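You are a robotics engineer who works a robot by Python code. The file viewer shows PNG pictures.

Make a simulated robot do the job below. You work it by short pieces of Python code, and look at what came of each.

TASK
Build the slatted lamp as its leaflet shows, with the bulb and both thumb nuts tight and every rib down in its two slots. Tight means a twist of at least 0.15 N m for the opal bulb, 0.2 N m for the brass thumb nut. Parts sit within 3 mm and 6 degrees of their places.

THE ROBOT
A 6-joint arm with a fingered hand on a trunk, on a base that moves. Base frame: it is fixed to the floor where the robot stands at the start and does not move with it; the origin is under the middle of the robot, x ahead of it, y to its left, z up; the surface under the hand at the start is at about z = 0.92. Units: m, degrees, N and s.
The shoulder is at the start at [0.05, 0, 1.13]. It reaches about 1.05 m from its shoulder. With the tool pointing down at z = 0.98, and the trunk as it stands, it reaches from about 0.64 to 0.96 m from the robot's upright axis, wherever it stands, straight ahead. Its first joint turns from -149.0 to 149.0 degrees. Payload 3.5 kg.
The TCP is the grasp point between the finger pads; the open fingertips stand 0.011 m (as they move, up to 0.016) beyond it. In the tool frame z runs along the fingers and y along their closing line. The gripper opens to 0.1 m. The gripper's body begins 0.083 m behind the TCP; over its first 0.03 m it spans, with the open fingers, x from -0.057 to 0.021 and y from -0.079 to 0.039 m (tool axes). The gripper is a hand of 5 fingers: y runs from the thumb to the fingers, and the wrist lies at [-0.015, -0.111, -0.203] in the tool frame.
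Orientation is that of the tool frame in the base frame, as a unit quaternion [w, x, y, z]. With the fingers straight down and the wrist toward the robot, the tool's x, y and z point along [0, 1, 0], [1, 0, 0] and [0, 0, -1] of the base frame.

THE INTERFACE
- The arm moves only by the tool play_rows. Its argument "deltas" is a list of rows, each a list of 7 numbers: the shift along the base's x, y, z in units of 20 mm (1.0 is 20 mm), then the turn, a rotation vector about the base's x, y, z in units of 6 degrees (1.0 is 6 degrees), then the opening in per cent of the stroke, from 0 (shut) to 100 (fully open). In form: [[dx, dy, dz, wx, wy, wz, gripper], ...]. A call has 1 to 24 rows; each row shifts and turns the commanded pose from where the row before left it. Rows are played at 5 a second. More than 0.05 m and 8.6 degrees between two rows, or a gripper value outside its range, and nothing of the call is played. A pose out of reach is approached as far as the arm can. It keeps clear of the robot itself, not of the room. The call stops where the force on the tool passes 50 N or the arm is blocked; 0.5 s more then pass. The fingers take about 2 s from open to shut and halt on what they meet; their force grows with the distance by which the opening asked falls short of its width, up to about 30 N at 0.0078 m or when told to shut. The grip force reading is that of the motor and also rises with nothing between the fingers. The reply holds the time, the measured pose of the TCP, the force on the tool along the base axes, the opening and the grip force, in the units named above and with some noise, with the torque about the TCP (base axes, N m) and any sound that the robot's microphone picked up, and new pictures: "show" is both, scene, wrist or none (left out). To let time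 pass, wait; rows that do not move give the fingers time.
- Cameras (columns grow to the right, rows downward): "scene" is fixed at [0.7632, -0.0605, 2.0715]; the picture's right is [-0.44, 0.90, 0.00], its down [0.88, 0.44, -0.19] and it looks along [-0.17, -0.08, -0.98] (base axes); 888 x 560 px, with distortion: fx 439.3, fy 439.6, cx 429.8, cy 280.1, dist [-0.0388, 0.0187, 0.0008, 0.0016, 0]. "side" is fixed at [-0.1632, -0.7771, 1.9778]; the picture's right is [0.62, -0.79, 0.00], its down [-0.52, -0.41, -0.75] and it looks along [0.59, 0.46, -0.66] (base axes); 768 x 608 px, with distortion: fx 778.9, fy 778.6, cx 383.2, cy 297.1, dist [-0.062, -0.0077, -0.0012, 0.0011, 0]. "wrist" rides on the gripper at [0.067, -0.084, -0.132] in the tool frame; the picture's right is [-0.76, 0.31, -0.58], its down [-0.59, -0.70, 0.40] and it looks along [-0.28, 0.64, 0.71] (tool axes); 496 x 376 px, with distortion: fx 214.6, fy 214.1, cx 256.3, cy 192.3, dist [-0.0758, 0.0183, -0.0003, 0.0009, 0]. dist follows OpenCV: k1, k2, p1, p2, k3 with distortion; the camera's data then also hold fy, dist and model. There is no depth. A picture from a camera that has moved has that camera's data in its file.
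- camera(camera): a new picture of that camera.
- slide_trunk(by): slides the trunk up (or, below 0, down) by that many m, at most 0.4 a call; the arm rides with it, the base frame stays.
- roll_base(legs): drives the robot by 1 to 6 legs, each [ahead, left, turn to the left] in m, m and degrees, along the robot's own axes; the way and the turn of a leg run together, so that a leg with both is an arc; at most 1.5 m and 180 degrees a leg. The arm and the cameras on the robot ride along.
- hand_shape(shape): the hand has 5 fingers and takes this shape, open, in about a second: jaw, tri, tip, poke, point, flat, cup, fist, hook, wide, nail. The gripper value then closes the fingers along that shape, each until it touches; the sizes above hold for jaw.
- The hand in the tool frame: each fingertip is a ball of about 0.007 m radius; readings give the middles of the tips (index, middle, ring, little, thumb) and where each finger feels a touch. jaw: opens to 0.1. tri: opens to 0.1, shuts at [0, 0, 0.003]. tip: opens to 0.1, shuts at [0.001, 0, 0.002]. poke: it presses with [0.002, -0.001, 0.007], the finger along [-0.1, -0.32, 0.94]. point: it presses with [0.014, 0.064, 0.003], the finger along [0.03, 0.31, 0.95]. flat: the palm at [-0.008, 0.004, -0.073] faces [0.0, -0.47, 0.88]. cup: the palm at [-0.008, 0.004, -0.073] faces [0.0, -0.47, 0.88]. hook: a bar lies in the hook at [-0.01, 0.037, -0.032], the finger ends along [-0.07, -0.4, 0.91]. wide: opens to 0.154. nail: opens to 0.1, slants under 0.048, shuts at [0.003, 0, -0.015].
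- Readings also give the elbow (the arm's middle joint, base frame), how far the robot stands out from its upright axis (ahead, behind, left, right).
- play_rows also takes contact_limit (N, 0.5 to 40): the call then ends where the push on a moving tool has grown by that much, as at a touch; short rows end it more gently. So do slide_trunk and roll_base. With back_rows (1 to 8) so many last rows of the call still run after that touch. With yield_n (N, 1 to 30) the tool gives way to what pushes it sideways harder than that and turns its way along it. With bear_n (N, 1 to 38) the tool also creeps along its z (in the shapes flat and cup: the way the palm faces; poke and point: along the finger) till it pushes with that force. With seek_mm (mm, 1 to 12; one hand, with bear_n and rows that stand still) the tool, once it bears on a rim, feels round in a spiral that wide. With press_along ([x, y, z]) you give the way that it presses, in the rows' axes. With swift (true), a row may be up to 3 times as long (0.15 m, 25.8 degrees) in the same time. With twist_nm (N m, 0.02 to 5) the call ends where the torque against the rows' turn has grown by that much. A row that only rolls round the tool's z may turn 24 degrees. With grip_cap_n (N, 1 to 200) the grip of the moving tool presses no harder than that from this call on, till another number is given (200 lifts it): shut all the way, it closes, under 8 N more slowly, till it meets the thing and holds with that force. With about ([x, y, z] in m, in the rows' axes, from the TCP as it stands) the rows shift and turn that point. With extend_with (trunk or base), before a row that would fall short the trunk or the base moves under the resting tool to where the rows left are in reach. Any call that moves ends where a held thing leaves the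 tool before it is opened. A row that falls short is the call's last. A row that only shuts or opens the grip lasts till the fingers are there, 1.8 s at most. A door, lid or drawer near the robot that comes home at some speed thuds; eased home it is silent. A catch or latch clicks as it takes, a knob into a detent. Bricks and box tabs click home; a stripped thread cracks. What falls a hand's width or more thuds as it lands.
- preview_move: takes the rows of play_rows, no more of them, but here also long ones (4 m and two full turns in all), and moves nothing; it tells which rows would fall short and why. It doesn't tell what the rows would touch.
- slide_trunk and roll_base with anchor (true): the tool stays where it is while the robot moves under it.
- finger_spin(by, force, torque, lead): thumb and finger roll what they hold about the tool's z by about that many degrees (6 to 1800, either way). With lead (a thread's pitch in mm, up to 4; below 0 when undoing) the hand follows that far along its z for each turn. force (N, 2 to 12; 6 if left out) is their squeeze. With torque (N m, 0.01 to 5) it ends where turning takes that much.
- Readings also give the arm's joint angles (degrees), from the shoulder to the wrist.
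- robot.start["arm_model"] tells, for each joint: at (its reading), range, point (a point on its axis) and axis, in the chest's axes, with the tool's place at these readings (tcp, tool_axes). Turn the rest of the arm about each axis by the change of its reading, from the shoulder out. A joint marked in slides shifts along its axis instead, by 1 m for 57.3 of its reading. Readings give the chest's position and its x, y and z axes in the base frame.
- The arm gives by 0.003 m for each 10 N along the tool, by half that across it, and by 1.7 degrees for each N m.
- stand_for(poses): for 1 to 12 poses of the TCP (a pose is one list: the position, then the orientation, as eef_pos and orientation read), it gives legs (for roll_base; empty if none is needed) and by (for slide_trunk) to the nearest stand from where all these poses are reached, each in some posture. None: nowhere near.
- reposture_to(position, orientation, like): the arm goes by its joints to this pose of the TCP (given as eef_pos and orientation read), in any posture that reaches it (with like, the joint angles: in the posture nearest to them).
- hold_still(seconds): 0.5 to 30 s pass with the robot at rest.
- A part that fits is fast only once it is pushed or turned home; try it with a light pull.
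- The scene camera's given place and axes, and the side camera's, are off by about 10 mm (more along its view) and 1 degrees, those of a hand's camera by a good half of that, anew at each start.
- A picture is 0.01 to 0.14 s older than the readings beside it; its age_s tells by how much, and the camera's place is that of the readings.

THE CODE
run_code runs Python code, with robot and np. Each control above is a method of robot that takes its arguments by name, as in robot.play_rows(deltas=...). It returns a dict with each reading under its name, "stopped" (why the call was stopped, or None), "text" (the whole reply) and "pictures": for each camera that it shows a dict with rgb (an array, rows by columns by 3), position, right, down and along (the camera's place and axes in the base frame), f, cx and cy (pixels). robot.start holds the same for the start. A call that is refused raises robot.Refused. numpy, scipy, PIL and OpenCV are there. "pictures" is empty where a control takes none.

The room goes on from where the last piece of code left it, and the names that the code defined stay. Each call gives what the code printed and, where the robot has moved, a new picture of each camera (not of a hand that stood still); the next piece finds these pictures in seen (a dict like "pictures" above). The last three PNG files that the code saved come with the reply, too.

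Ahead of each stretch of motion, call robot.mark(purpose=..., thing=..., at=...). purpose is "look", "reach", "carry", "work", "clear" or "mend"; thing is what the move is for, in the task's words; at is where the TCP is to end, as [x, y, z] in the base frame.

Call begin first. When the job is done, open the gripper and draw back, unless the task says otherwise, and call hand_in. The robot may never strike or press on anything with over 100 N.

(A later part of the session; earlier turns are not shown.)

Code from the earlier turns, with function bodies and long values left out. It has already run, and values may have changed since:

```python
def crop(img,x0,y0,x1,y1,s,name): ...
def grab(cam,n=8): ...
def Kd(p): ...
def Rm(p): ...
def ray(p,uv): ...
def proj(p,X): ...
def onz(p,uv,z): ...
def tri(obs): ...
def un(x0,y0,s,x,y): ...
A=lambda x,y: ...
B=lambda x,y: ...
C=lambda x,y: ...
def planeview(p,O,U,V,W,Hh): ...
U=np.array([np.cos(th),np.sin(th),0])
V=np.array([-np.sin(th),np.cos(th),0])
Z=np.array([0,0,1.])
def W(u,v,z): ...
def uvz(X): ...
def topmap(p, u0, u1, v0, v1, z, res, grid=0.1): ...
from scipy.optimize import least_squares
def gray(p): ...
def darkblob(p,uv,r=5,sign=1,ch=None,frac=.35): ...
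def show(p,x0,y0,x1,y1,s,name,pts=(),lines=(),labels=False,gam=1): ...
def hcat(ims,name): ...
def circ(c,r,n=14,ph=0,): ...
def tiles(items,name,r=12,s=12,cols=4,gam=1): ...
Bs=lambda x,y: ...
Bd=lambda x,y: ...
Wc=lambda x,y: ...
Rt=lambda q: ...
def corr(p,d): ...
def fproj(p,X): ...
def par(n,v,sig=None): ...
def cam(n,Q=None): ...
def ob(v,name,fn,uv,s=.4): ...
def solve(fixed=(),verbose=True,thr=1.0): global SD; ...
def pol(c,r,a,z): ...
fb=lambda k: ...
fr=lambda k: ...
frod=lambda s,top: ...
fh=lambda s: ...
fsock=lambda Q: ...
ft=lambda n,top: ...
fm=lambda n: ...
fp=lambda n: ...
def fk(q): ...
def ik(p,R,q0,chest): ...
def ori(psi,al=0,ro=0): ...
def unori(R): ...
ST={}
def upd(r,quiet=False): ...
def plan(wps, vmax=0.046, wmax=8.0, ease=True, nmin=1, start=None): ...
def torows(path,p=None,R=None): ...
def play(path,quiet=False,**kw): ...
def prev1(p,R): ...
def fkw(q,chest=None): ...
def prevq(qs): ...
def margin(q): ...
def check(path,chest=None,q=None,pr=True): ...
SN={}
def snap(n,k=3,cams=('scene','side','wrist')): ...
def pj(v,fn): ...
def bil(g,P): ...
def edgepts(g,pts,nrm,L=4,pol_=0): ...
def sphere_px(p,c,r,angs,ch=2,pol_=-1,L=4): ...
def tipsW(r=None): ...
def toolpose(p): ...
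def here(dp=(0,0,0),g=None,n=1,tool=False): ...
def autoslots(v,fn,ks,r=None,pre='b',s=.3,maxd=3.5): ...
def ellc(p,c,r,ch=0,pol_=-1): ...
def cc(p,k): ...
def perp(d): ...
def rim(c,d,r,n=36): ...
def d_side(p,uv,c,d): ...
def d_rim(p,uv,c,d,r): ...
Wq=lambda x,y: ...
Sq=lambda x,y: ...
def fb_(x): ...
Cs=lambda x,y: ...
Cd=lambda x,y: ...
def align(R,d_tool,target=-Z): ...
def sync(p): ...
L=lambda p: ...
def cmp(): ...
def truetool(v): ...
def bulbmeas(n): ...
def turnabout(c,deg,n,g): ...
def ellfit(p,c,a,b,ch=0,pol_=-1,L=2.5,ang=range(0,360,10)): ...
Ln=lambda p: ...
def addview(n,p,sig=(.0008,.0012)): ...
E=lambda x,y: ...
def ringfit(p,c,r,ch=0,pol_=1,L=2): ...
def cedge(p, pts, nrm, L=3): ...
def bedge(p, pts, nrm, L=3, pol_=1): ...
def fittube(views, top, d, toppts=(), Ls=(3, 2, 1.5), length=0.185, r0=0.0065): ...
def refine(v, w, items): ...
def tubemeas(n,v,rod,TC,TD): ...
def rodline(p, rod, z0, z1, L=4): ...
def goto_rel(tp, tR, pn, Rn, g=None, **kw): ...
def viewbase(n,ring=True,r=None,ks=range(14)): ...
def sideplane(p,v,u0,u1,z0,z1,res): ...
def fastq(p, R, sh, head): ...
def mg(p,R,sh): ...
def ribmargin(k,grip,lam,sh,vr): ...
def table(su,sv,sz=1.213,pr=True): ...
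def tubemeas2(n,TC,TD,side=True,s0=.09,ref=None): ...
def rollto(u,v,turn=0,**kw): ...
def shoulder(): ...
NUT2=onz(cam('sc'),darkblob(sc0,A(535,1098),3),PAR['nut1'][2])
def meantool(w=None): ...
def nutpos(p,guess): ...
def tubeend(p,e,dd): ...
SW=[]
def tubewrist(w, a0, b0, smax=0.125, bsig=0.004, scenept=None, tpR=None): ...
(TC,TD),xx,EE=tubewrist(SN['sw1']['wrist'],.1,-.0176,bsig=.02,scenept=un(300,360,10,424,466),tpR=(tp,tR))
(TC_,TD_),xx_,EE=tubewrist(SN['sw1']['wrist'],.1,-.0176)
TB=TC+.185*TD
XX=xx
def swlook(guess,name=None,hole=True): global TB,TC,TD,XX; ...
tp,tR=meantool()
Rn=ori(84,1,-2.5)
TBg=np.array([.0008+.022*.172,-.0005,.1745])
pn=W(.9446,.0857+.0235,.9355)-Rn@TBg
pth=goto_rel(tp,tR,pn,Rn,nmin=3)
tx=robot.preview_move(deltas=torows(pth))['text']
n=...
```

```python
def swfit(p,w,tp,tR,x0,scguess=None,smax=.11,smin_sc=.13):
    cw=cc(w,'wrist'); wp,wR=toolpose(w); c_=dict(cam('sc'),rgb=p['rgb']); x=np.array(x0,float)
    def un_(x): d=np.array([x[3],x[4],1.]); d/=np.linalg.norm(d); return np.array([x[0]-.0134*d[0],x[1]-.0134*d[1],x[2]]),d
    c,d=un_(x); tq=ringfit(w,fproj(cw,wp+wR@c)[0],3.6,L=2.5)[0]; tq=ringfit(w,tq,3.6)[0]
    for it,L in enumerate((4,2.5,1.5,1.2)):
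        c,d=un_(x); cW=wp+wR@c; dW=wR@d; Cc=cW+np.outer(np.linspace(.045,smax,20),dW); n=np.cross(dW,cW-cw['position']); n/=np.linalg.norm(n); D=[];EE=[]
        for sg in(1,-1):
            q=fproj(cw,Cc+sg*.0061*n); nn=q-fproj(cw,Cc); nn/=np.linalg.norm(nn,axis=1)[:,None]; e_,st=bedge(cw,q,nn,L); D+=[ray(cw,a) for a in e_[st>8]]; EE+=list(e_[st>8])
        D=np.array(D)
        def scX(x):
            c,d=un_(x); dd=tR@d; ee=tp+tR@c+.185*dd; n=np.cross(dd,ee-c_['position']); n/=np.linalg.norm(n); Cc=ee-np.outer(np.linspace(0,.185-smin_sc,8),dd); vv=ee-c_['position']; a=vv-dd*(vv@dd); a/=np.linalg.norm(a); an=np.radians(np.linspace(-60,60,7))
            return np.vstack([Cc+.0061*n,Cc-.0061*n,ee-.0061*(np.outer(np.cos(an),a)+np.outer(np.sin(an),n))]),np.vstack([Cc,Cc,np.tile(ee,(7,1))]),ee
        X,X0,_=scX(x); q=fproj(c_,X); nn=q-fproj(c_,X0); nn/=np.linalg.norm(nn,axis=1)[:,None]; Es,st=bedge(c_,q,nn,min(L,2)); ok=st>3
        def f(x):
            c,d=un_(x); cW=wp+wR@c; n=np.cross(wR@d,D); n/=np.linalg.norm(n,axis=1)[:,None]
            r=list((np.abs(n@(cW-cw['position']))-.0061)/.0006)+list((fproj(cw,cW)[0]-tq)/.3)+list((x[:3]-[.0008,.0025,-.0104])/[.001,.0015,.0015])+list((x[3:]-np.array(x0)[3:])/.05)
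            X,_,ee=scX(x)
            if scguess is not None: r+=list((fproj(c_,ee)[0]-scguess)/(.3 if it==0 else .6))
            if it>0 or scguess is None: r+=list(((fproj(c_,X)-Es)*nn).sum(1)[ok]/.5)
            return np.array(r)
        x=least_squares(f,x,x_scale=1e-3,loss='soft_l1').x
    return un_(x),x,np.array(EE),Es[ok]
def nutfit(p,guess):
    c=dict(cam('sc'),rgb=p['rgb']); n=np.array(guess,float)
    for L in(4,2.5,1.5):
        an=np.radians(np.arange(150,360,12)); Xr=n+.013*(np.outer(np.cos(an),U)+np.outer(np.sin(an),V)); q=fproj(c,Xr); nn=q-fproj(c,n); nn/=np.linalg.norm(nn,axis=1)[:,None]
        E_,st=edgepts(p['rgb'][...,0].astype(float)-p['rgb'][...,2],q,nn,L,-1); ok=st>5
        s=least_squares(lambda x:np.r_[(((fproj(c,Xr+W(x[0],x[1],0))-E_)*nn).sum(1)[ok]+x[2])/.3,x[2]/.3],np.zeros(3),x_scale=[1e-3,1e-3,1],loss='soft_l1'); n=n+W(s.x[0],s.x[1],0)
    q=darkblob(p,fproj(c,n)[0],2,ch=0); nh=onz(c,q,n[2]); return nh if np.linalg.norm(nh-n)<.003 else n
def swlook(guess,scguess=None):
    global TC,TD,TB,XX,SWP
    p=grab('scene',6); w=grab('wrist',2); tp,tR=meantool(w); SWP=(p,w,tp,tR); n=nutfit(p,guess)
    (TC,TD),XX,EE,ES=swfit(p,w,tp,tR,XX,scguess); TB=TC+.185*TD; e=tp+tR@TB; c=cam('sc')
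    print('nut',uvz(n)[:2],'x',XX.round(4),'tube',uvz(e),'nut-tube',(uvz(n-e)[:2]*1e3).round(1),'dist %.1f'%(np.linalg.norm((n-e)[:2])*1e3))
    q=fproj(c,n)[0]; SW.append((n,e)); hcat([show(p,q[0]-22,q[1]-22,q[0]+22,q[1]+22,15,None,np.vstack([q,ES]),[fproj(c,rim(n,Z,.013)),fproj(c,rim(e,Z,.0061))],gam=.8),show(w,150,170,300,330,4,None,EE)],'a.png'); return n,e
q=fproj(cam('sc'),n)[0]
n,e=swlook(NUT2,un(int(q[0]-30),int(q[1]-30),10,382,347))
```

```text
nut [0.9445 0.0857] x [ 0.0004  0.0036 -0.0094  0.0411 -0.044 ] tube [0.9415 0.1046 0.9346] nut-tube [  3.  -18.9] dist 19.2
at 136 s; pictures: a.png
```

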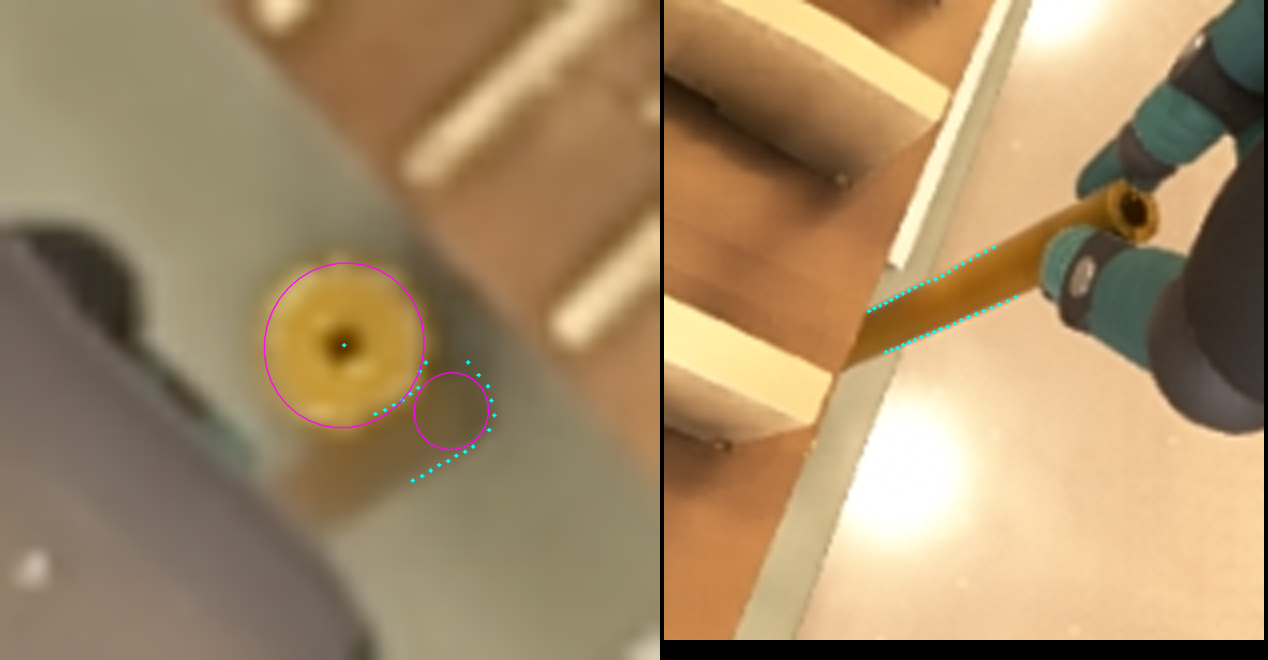

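```python
robot.mark(purpose='work',thing='brass thumb nut',at=(ST['cp']+W(.003,-.02,0)).tolist())
a=here((.0028,.0008,0)); pth=a+[(a[0][0]+W(0,-.005*(i+1),0),a[0][1],0) for i in range(4)]
play(pth,contact_limit=3)
n,e=swlook(NUT2+W(0,-.016,0))
```

```text
t 138.0 uvz [0.9442 0.0879 1.1097] ori [83.91  0.96 -2.72] F [0.2 0.6 0.2] T [ 0.06 -0.04  0.03] w 0.0065 gf 29.8 q [6.5, 97.4, 0.0, 18.6, 35.2, -82.7, -72.3]  
  > touch: [[0.0009, 0.0088, 0.0029], -, -, -, [0.002, -0.0031, 0.002]]
  > joints allow a turn about the tool's z of: [140.0, 0.0]
   err mm [ 1.2  0.6 -0.4]
nut [0.9423 0.0771] x [ 0.0012  0.0035 -0.0095  0.0733  0.0072] tube [0.9389 0.0953 0.9346] nut-tube [  3.4 -18.2] dist 18.5
at 138 s; pictures: scene, wrist, side, a.png
```

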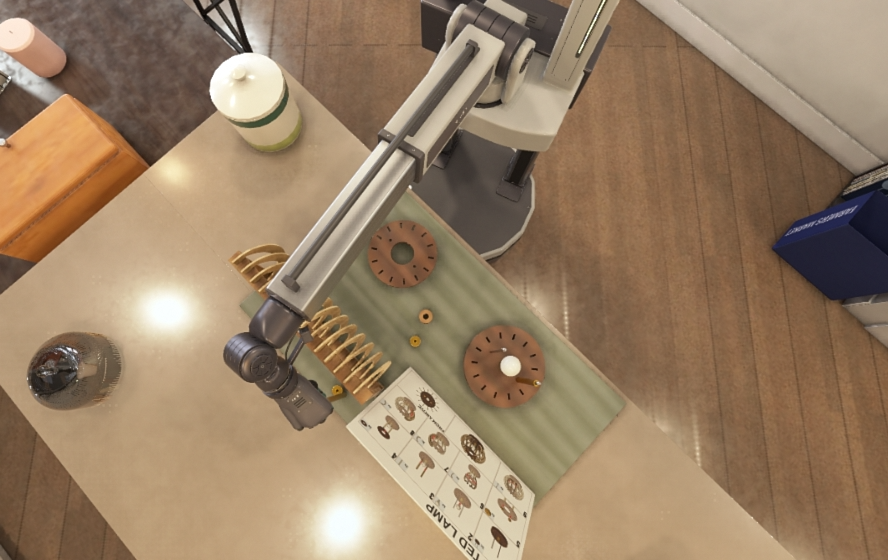

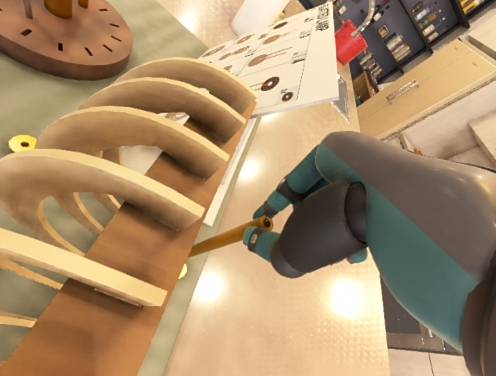

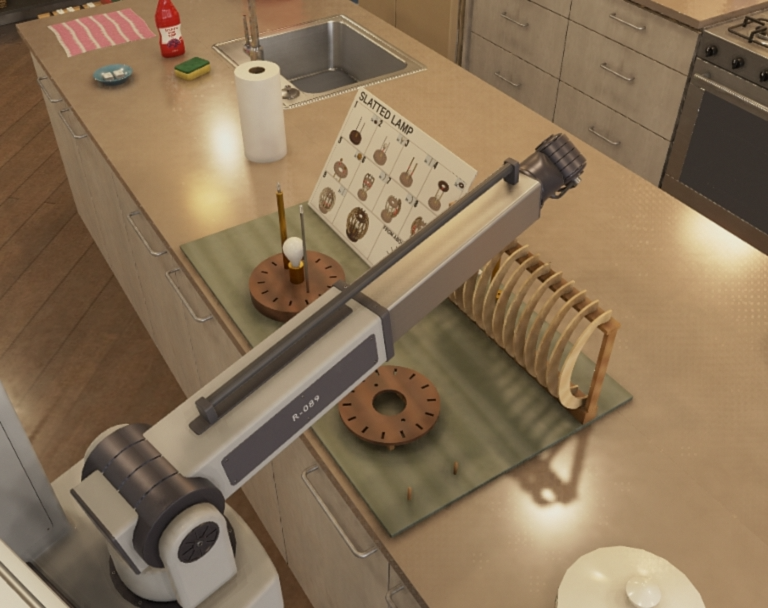

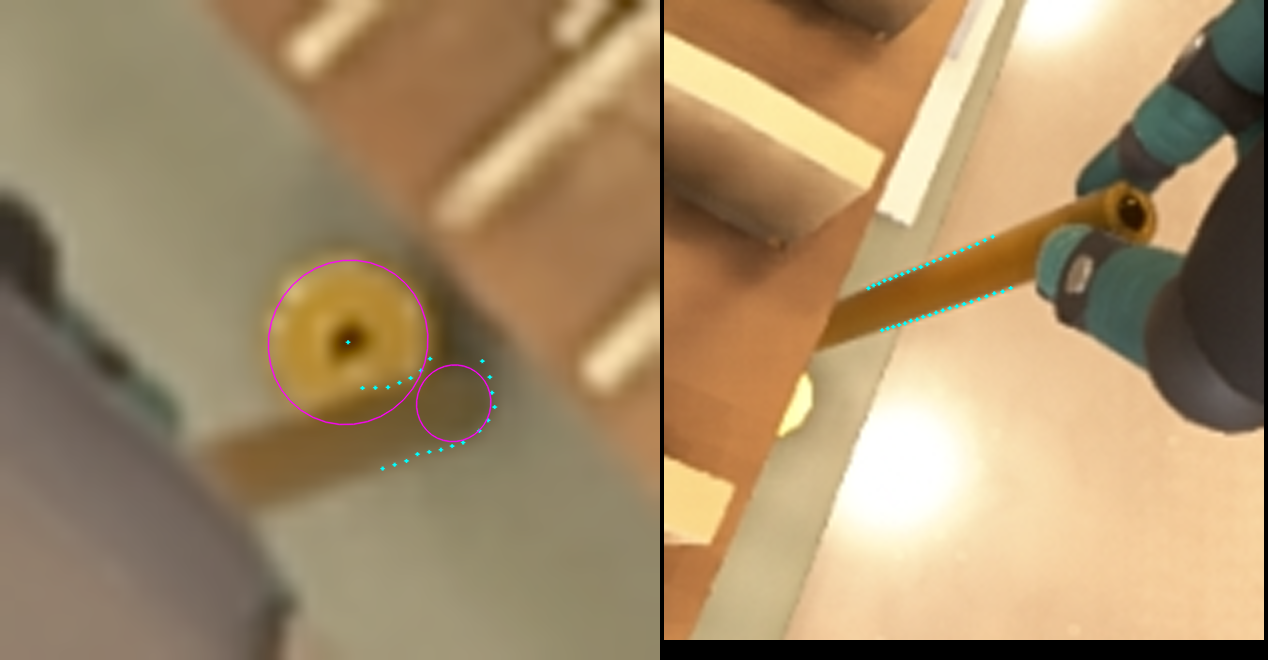

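```python
def swpush(du,dv,psi=None,ro=None,back=0.,step=.008,pre=0.):
    p0=uvz(ST['cp']); o=unori(ST['cR']); o1=o.copy()
    if psi is not None: o1[0]=psi
    if ro is not None: o1[2]=ro
    pth=[]
    if back or pre: p0=p0+[pre,back,0]; pth.append((W(*p0),ST['cR'].copy(),0))
    k=int(np.ceil(abs(dv)/step))
    for i in range(1,k+1): s=i/k; pth.append((W(*(p0+np.array([du,dv,0])*s)),ori(*(o+(o1-o)*s)),0))
    tx=robot.preview_move(deltas=torows(pth))['text']
    if not tx.startswith('every'): print(tx); return False
    play(pth); return True
if swpush(.003,-.03,psi=83,pre=.003):
    n,e=swlook(n+W(0,-.026,0))
```

```text
t 139.5 uvz [0.9497 0.0575 1.11  ] ori [83.08  0.93 -2.49] F [-0.2  0.3 -0.8] T [ 0.01 -0.04 -0.01] w 0.0066 gf 30.3 q [8.7, 97.4, 0.0, 18.6, 35.5, -83.6, -73.3]  
  > touch: [[0.0002, 0.0093, 0.0025], -, -, -, [0.0017, -0.0031, 0.0027]]
  > joints allow a turn about the tool's z of: [150.0, 0.0]
   err mm [ 0.7  0.3 -0.1]
nut [0.9453 0.0481] x [ 0.0012  0.0032 -0.0101  0.0674  0.0154] tube [0.9448 0.0668 0.9352] nut-tube [  0.5 -18.7] dist 18.7
at 139 s; pictures: scene, wrist, side, a.png
```

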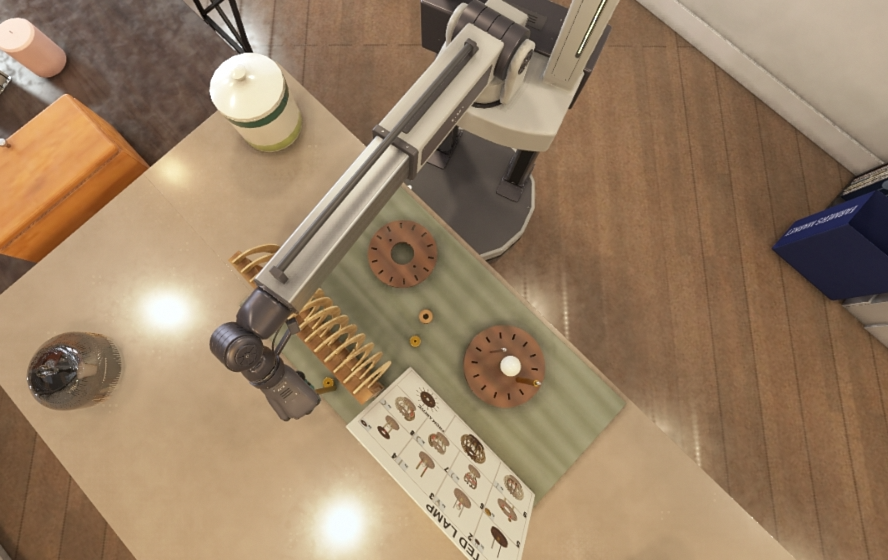

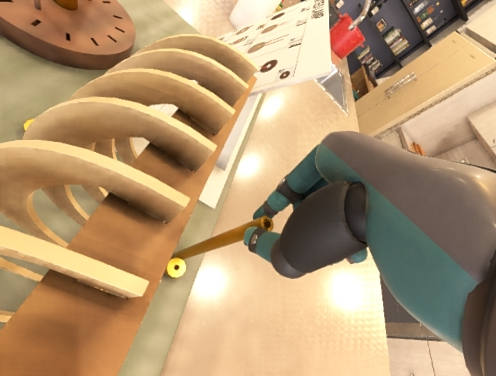

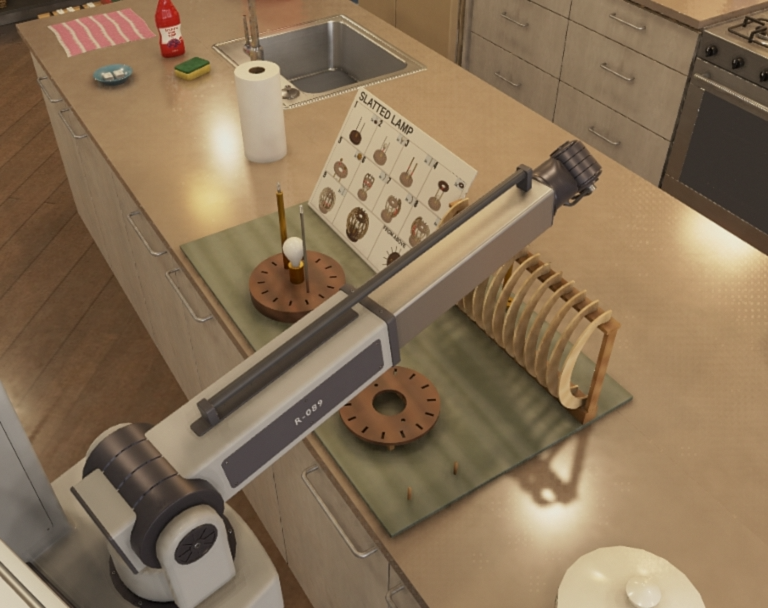

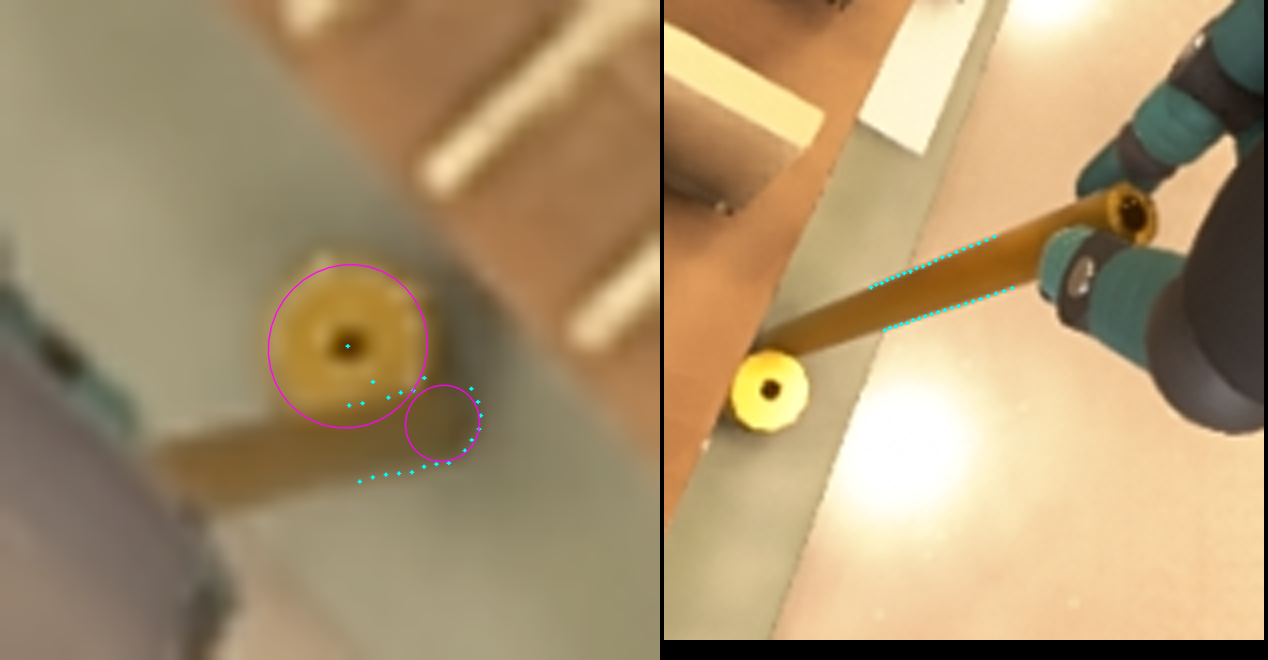

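```python
psi=83
for i in range(3):
    d=uvz(n-e)[0]; du=float(np.clip(2.2*d+.12*(uvz(n)[0]-.946),-.009,.009)); psi-=1.3
    if not swpush(du*.7,-.04,psi=psi,pre=0,step=.01): break
    n,e=swlook(n+W(du*.5,-.04,0))
    if abs(uvz(n-e)[0])>.0045 or not .934<uvz(n)[0]<.958 or abs(np.linalg.norm((n-e)[:2])-.019)>.003: print('review'); break
```

```text
t 140.8 uvz [0.9493 0.0168 1.1102] ori [81.8   0.68 -2.31] F [-1.  -0.1 -0.5] T [ 0.01 -0.01 -0.03] w 0.0066 gf 30.1 q [11.4, 97.5, 0.0, 18.1, 35.6, -84.8, -74.3]  
  > touch: [[0.001, 0.0093, 0.0031], -, -, -, [0.0007, -0.0027, 0.0024]]
  > joints allow a turn about the tool's z of: [150.0, 0.0]
   err mm [-0.4 -0.5  0.1]
nut [0.9447 0.0049] x [ 0.0011  0.003  -0.0101  0.0555  0.0051] tube [0.9475 0.0232 0.9355] nut-tube [ -2.8 -18.3] dist 18.5
t 142.5 uvz [ 0.9444 -0.0222  1.1103] ori [80.74  0.81 -2.28] F [ 0.1 -0.5 -0.5] T [ 0.05 -0.02  0.01] w 0.0065 gf 30.6 q [14.3, 97.6, 0.0, 17.5, 36.0, -85.8, -75.7]  
  > touch: [[0.0007, 0.0091, 0.0029], -, -, -, [0.0011, -0.003, 0.002]]
  > joints allow a turn about the tool's z of: [160.0, 0.0]
   err mm [-0.8  0.5  0.2]
nut [ 0.9412 -0.0337] x [ 0.0015  0.0025 -0.011   0.0475  0.0076] tube [ 0.9428 -0.0153  0.9363] nut-tube [ -1.6 -18.4] dist 18.5
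t 143.8 uvz [ 0.9426 -0.0618  1.1107] ori [79.07  1.12 -2.43] F [ 0.7  0.2 -1.7] T [ 0.01 -0.04 -0.02] w 0.0059 gf 30.2 q [17.2, 97.7, 0.0, 17.0, 36.5, -86.5, -76.7]  
  > touch: [[0.0011, 0.0087, 0.0035], -, -, -, [0.0005, -0.0033, 0.0025]]
  > joints allow a turn about the tool's z of: [170.0, 0.0]
   err mm [0.2 1.  0.6]
nut [ 0.9366 -0.0732] x [ 0.0006  0.0031 -0.0099  0.0387  0.0037] tube [ 0.9442 -0.0561  0.9358] nut-tube [ -7.5 -17.1] dist 18.7
review
at 144 s; pictures: scene, wrist, side, a.png
```

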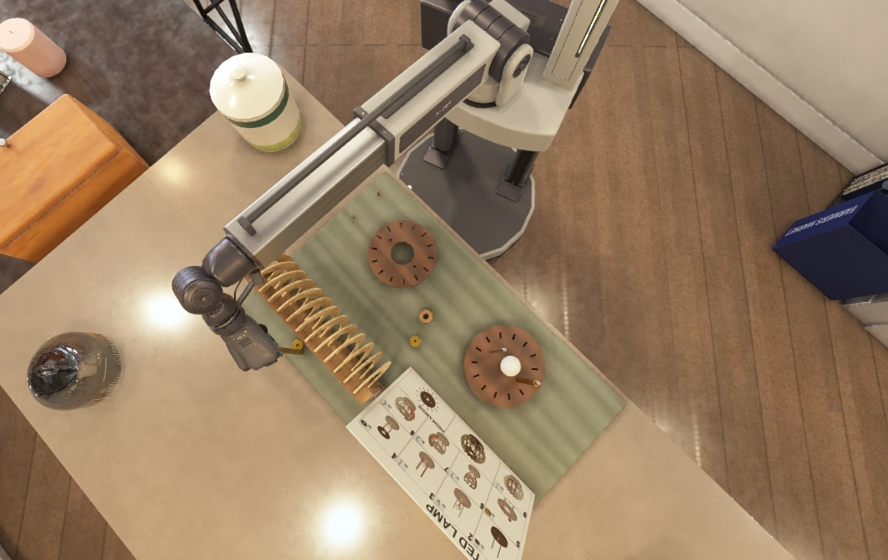

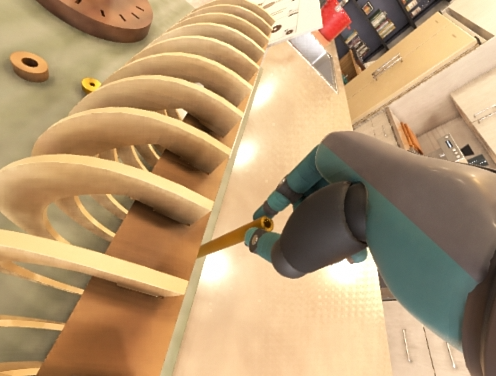

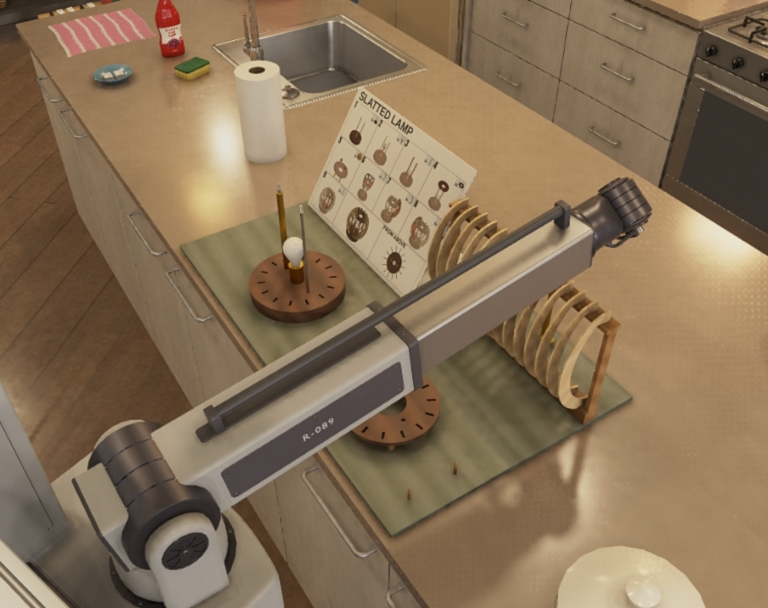

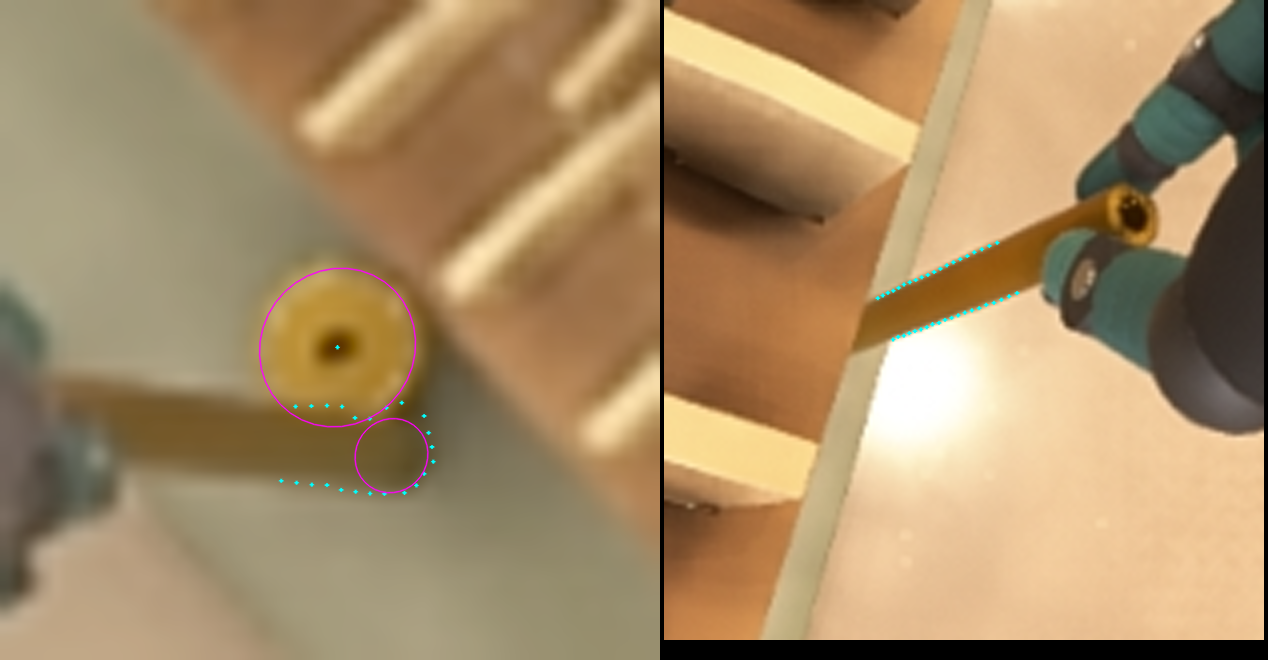

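```python
p0=uvz(ST['cp']); o=unori(ST['cR'])
play([(W(*(p0+[-.002,.010,0])),ori(o[0]-.7,o[1],o[2]),0),(W(*(p0+[-.0105,.012,0])),ori(77.5,o[1],o[2]),0)])
XX[4]=-.035
n,e=swlook(n)
```

```text
t 144.6 uvz [ 0.9306 -0.0508  1.1112] ori [77.65  1.04 -2.44] F [-0.7  0.2 -0.7] T [-0.05  0.   -0.01] w 0.0059 gf 29.6 q [16.2, 97.8, 0.0, 16.2, 35.9, -85.2, -74.7]  
  > touch: [[0.0014, 0.0096, 0.0037], -, -, -, [-0.0001, -0.0031, 0.0022]]
  > joints allow a turn about the tool's z of: [170.0, 0.0]
   err mm [-1.2 -0.   1.1]
nut [ 0.9366 -0.0733] x [ 0.0005  0.0031 -0.01    0.0549 -0.0058] tube [ 0.93   -0.0448  0.9359] nut-tube [  6.6 -28.4] dist 29.2
at 145 s; pictures: scene, wrist, side, a.png
```

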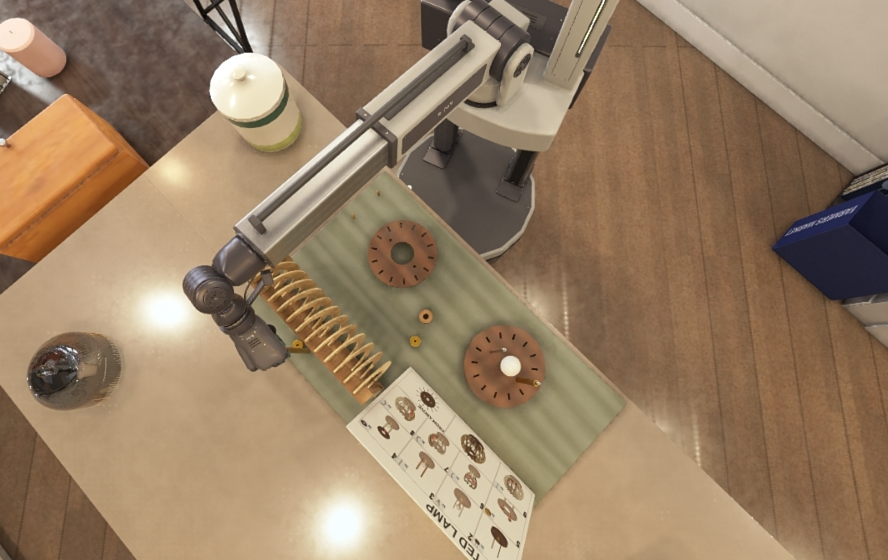

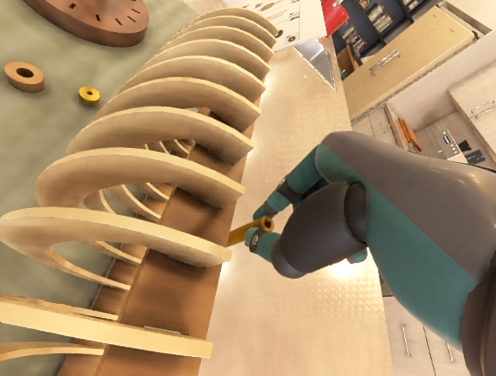

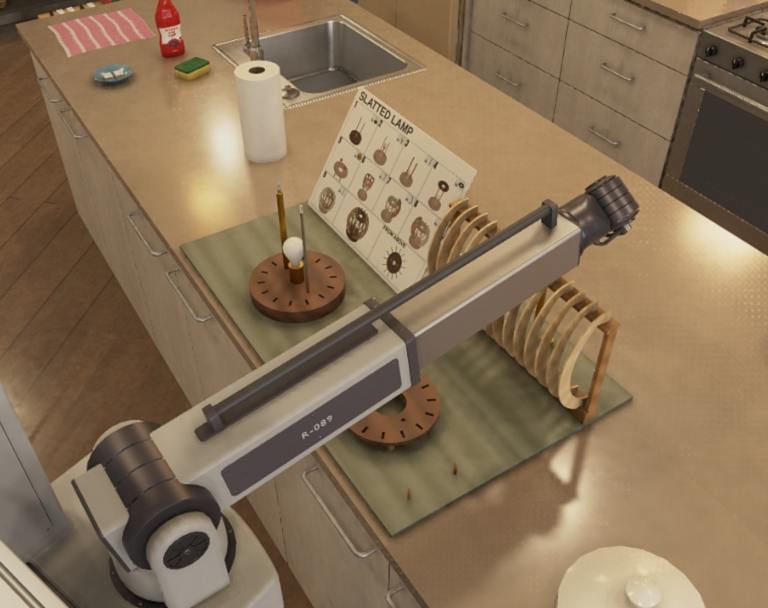

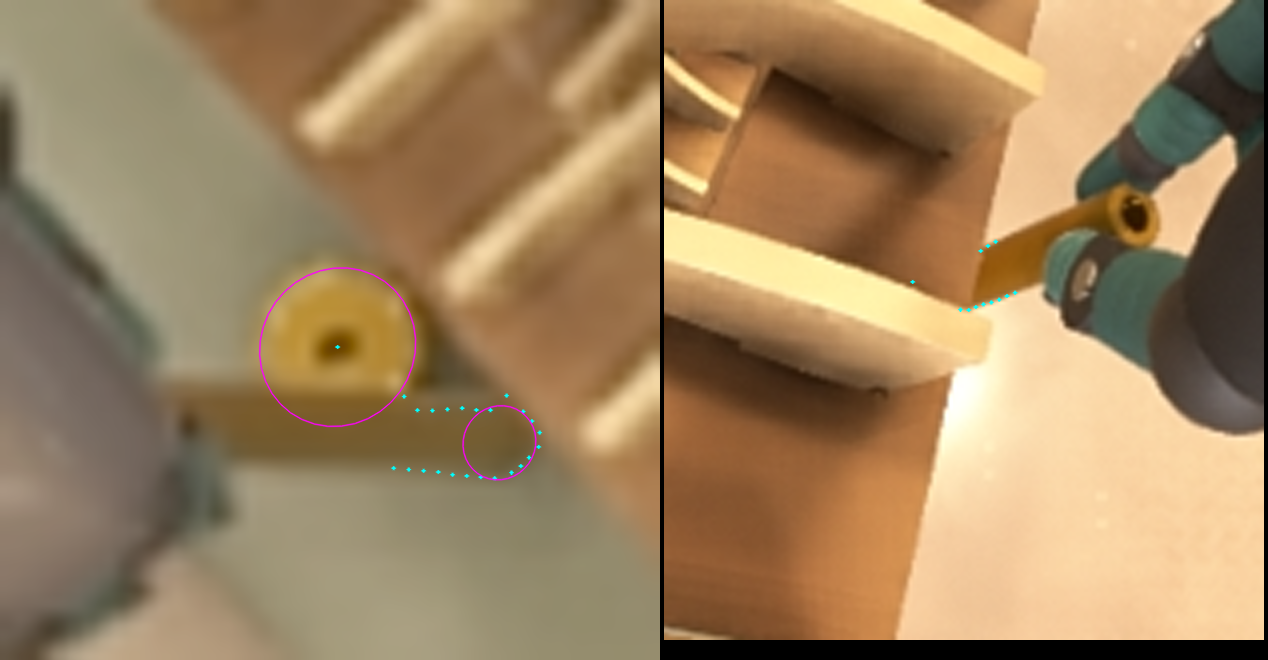

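```python
if swpush(.009,-.036,psi=76.5,pre=.003,back=-.009,step=.01):
    n,e=swlook(n+W(.006,-.034,0))
psi=76.5
for i in range(4):
    un_=uvz(n); d=uvz(n-e)[0]; print('d',d)
    if abs(d)>.0045 or not .934<un_[0]<.958 or abs(np.linalg.norm((n-e)[:2])-.019)>.003: print('review'); break
    dv=max(-.036,-.234-un_[1])
    if dv>-.006: break
    du=float(np.clip(1.8*d-.0015+.15*(un_[0]-.947),-.009,.009)); psi-=1.2
    if not swpush(du,dv,psi=psi,step=.01): break
    n,e=swlook(n+W(du*.7,dv,0))
```

```text
t 145.9 uvz [ 0.9436 -0.0953  1.1121] ori [76.68  1.17 -2.4 ] F [-0.6  0.4 -1.5] T [ 0.01  0.   -0.01] w 0.0059 gf 30.3 q [19.6, 97.8, 0.0, 16.8, 36.7, -86.5, -76.6]  
  > touch: [[0.001, 0.009, 0.003], -, -, -, [0.0, -0.0034, 0.0024]]
  > joints allow a turn about the tool's z of: [170.0, 0.0]
   err mm [-0.2  0.5  2. ]
nut [ 0.9398 -0.1057] x [ 0.0012  0.0023 -0.0108  0.1011  0.0025] tube [ 0.9348 -0.0864  0.9383] nut-tube [  5.  -19.4] dist 20.0
d 0.005025923424912384
review
at 146 s; pictures: scene, wrist, side, a.png
```

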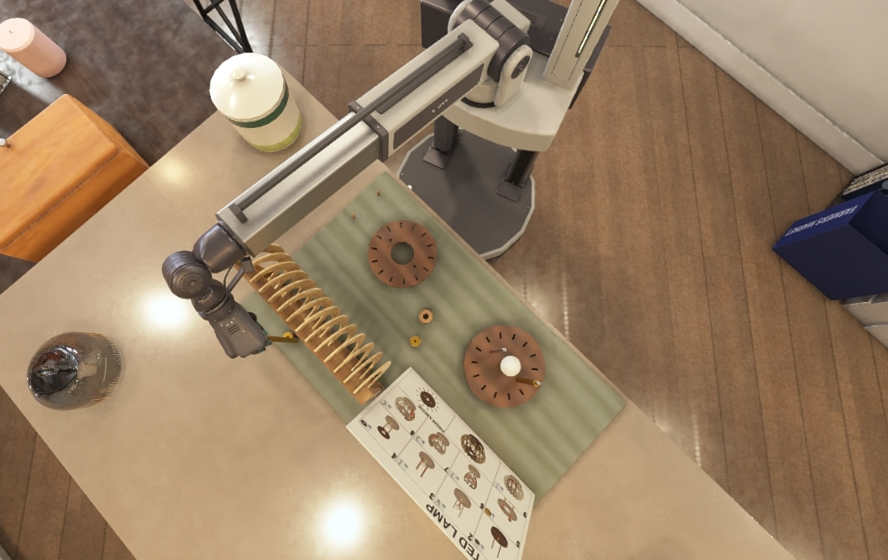

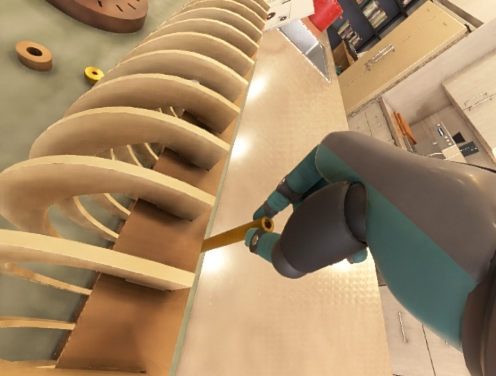

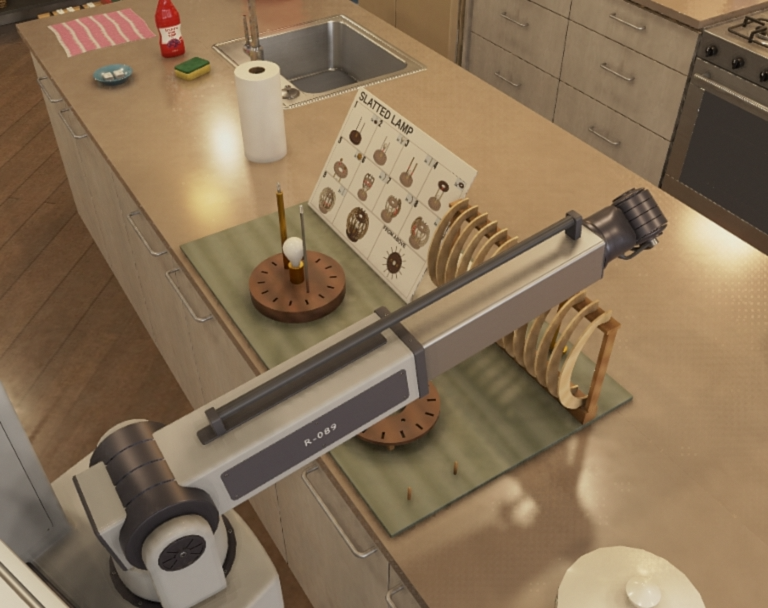

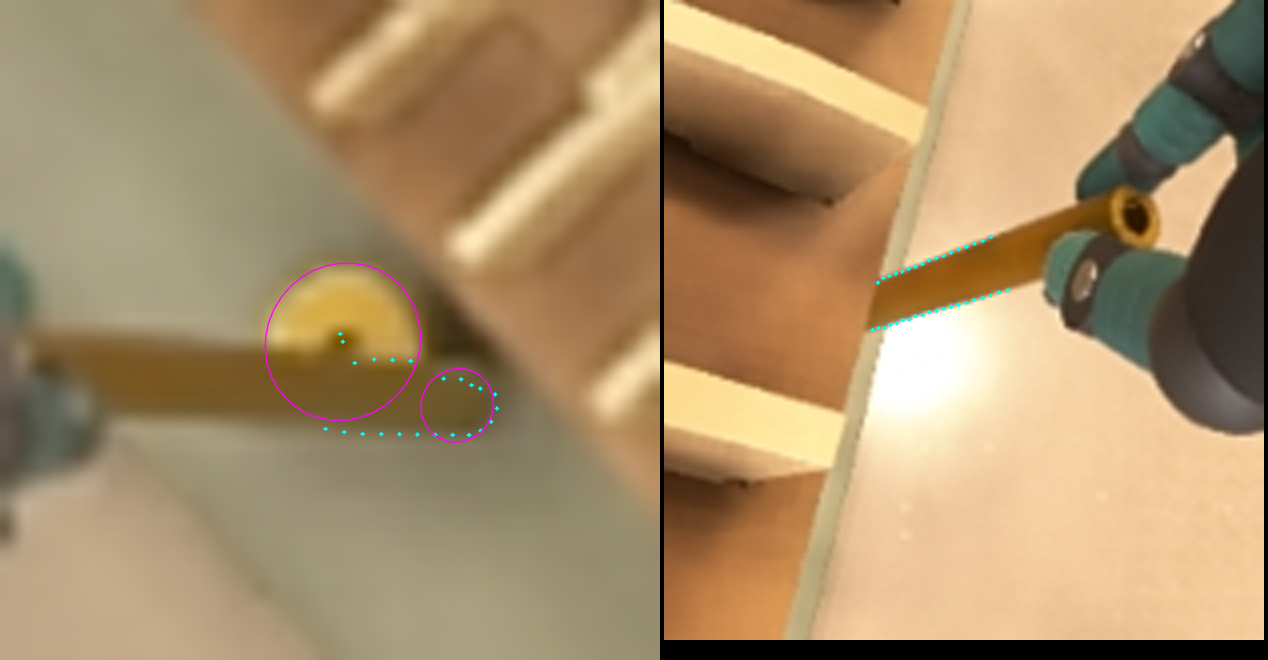

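```python
p=SWP[0]; sdn=grab('side',6); q=fproj(cam('sc'),n)[0]; q2=fproj(cam('sd'),n)[0]
hcat([show(p,q[0]-18,q[1]-18,q[0]+18,q[1]+18,18,None,gam=.8),show(sdn,q2[0]-18,q2[1]-18,q2[0]+18,q2[1]+18,18,None,[],[fproj(cam('sd'),rim(n,Z,.013))],gam=.7)],'a.png')
```

```text
at 146 s; pictures: a.png
```

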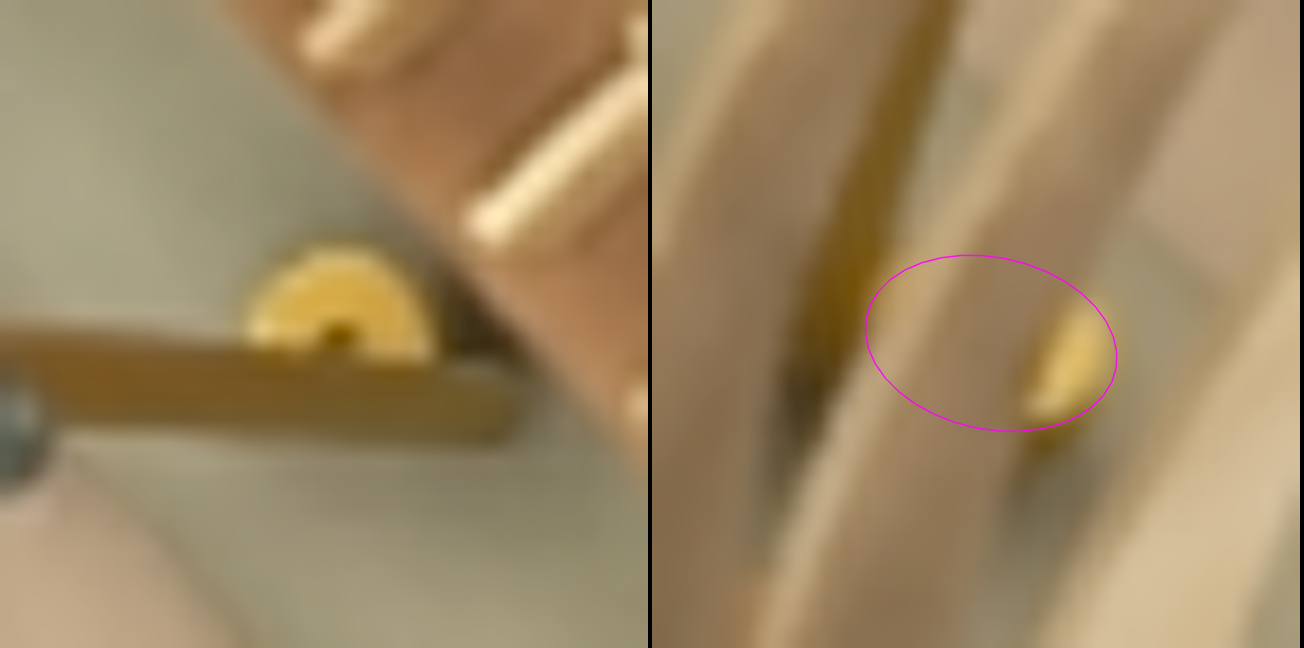

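```python
tp,tR=SWP[2],SWP[3]
Rn=ori(75.5,-3.5,-4.5); pn=e+W(.003,.008,.9345-e[2])-Rn@TB; print(uvz(pn),mg(pn,Rn,shoulder()),np.degrees(uvz(Rn@TD)[:2]))
a=here((0,.004,0)); Rc=Rn@tR.T@ST['cR']; pc=ST['cp']+(pn-tp)
pth=a+plan([(uvz(pc),unori(Rc),0)],start=a[0],nmin=2)
tx=robot.preview_move(deltas=torows(pth))['text']; print(tx)
if tx.startswith('every'):
    robot.mark(purpose='mend',thing='brass thumb nut',at=pc.tolist())
    play(pth); n,e=swlook(n+W(-.002,.004,0))
```

```text
[ 0.9444 -0.072   1.1085] 0.8189367851260305 [-2.0754 -2.9122]
every row is in reach
fingertips at the last pose, as now bent (base frame): [[0.876, -0.364, 1.103], [0.866, -0.388, 1.158], [0.876, -0.399, 1.165], [0.885, -0.4, 1.173], [0.866, -0.381, 1.106]]
t 147.0 uvz [ 0.9447 -0.0706  1.1071] ori [75.51 -3.76 -4.61] F [-0.9 -0.3 -0.5] T [ 0.   -0.01  0.01] w 0.0059 gf 29.8 q [16.4, 98.2, 0.0, 16.6, 30.5, -84.1, -73.6]  
  > touch: [[0.0011, 0.0088, 0.0032], -, -, -, [0.0001, -0.0023, 0.0023]]
  > joints allow a turn about the tool's z of: [170.0, 0.0]
   err mm [0.5 1.9 0.6]
nut [ 0.941  -0.1041] x [ 0.001   0.0026 -0.0107  0.0725 -0.0171] tube [ 0.9417 -0.0827  0.9334] nut-tube [ -0.7 -21.5] dist 21.5
at 147 s; pictures: scene, wrist, side, a.png
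```

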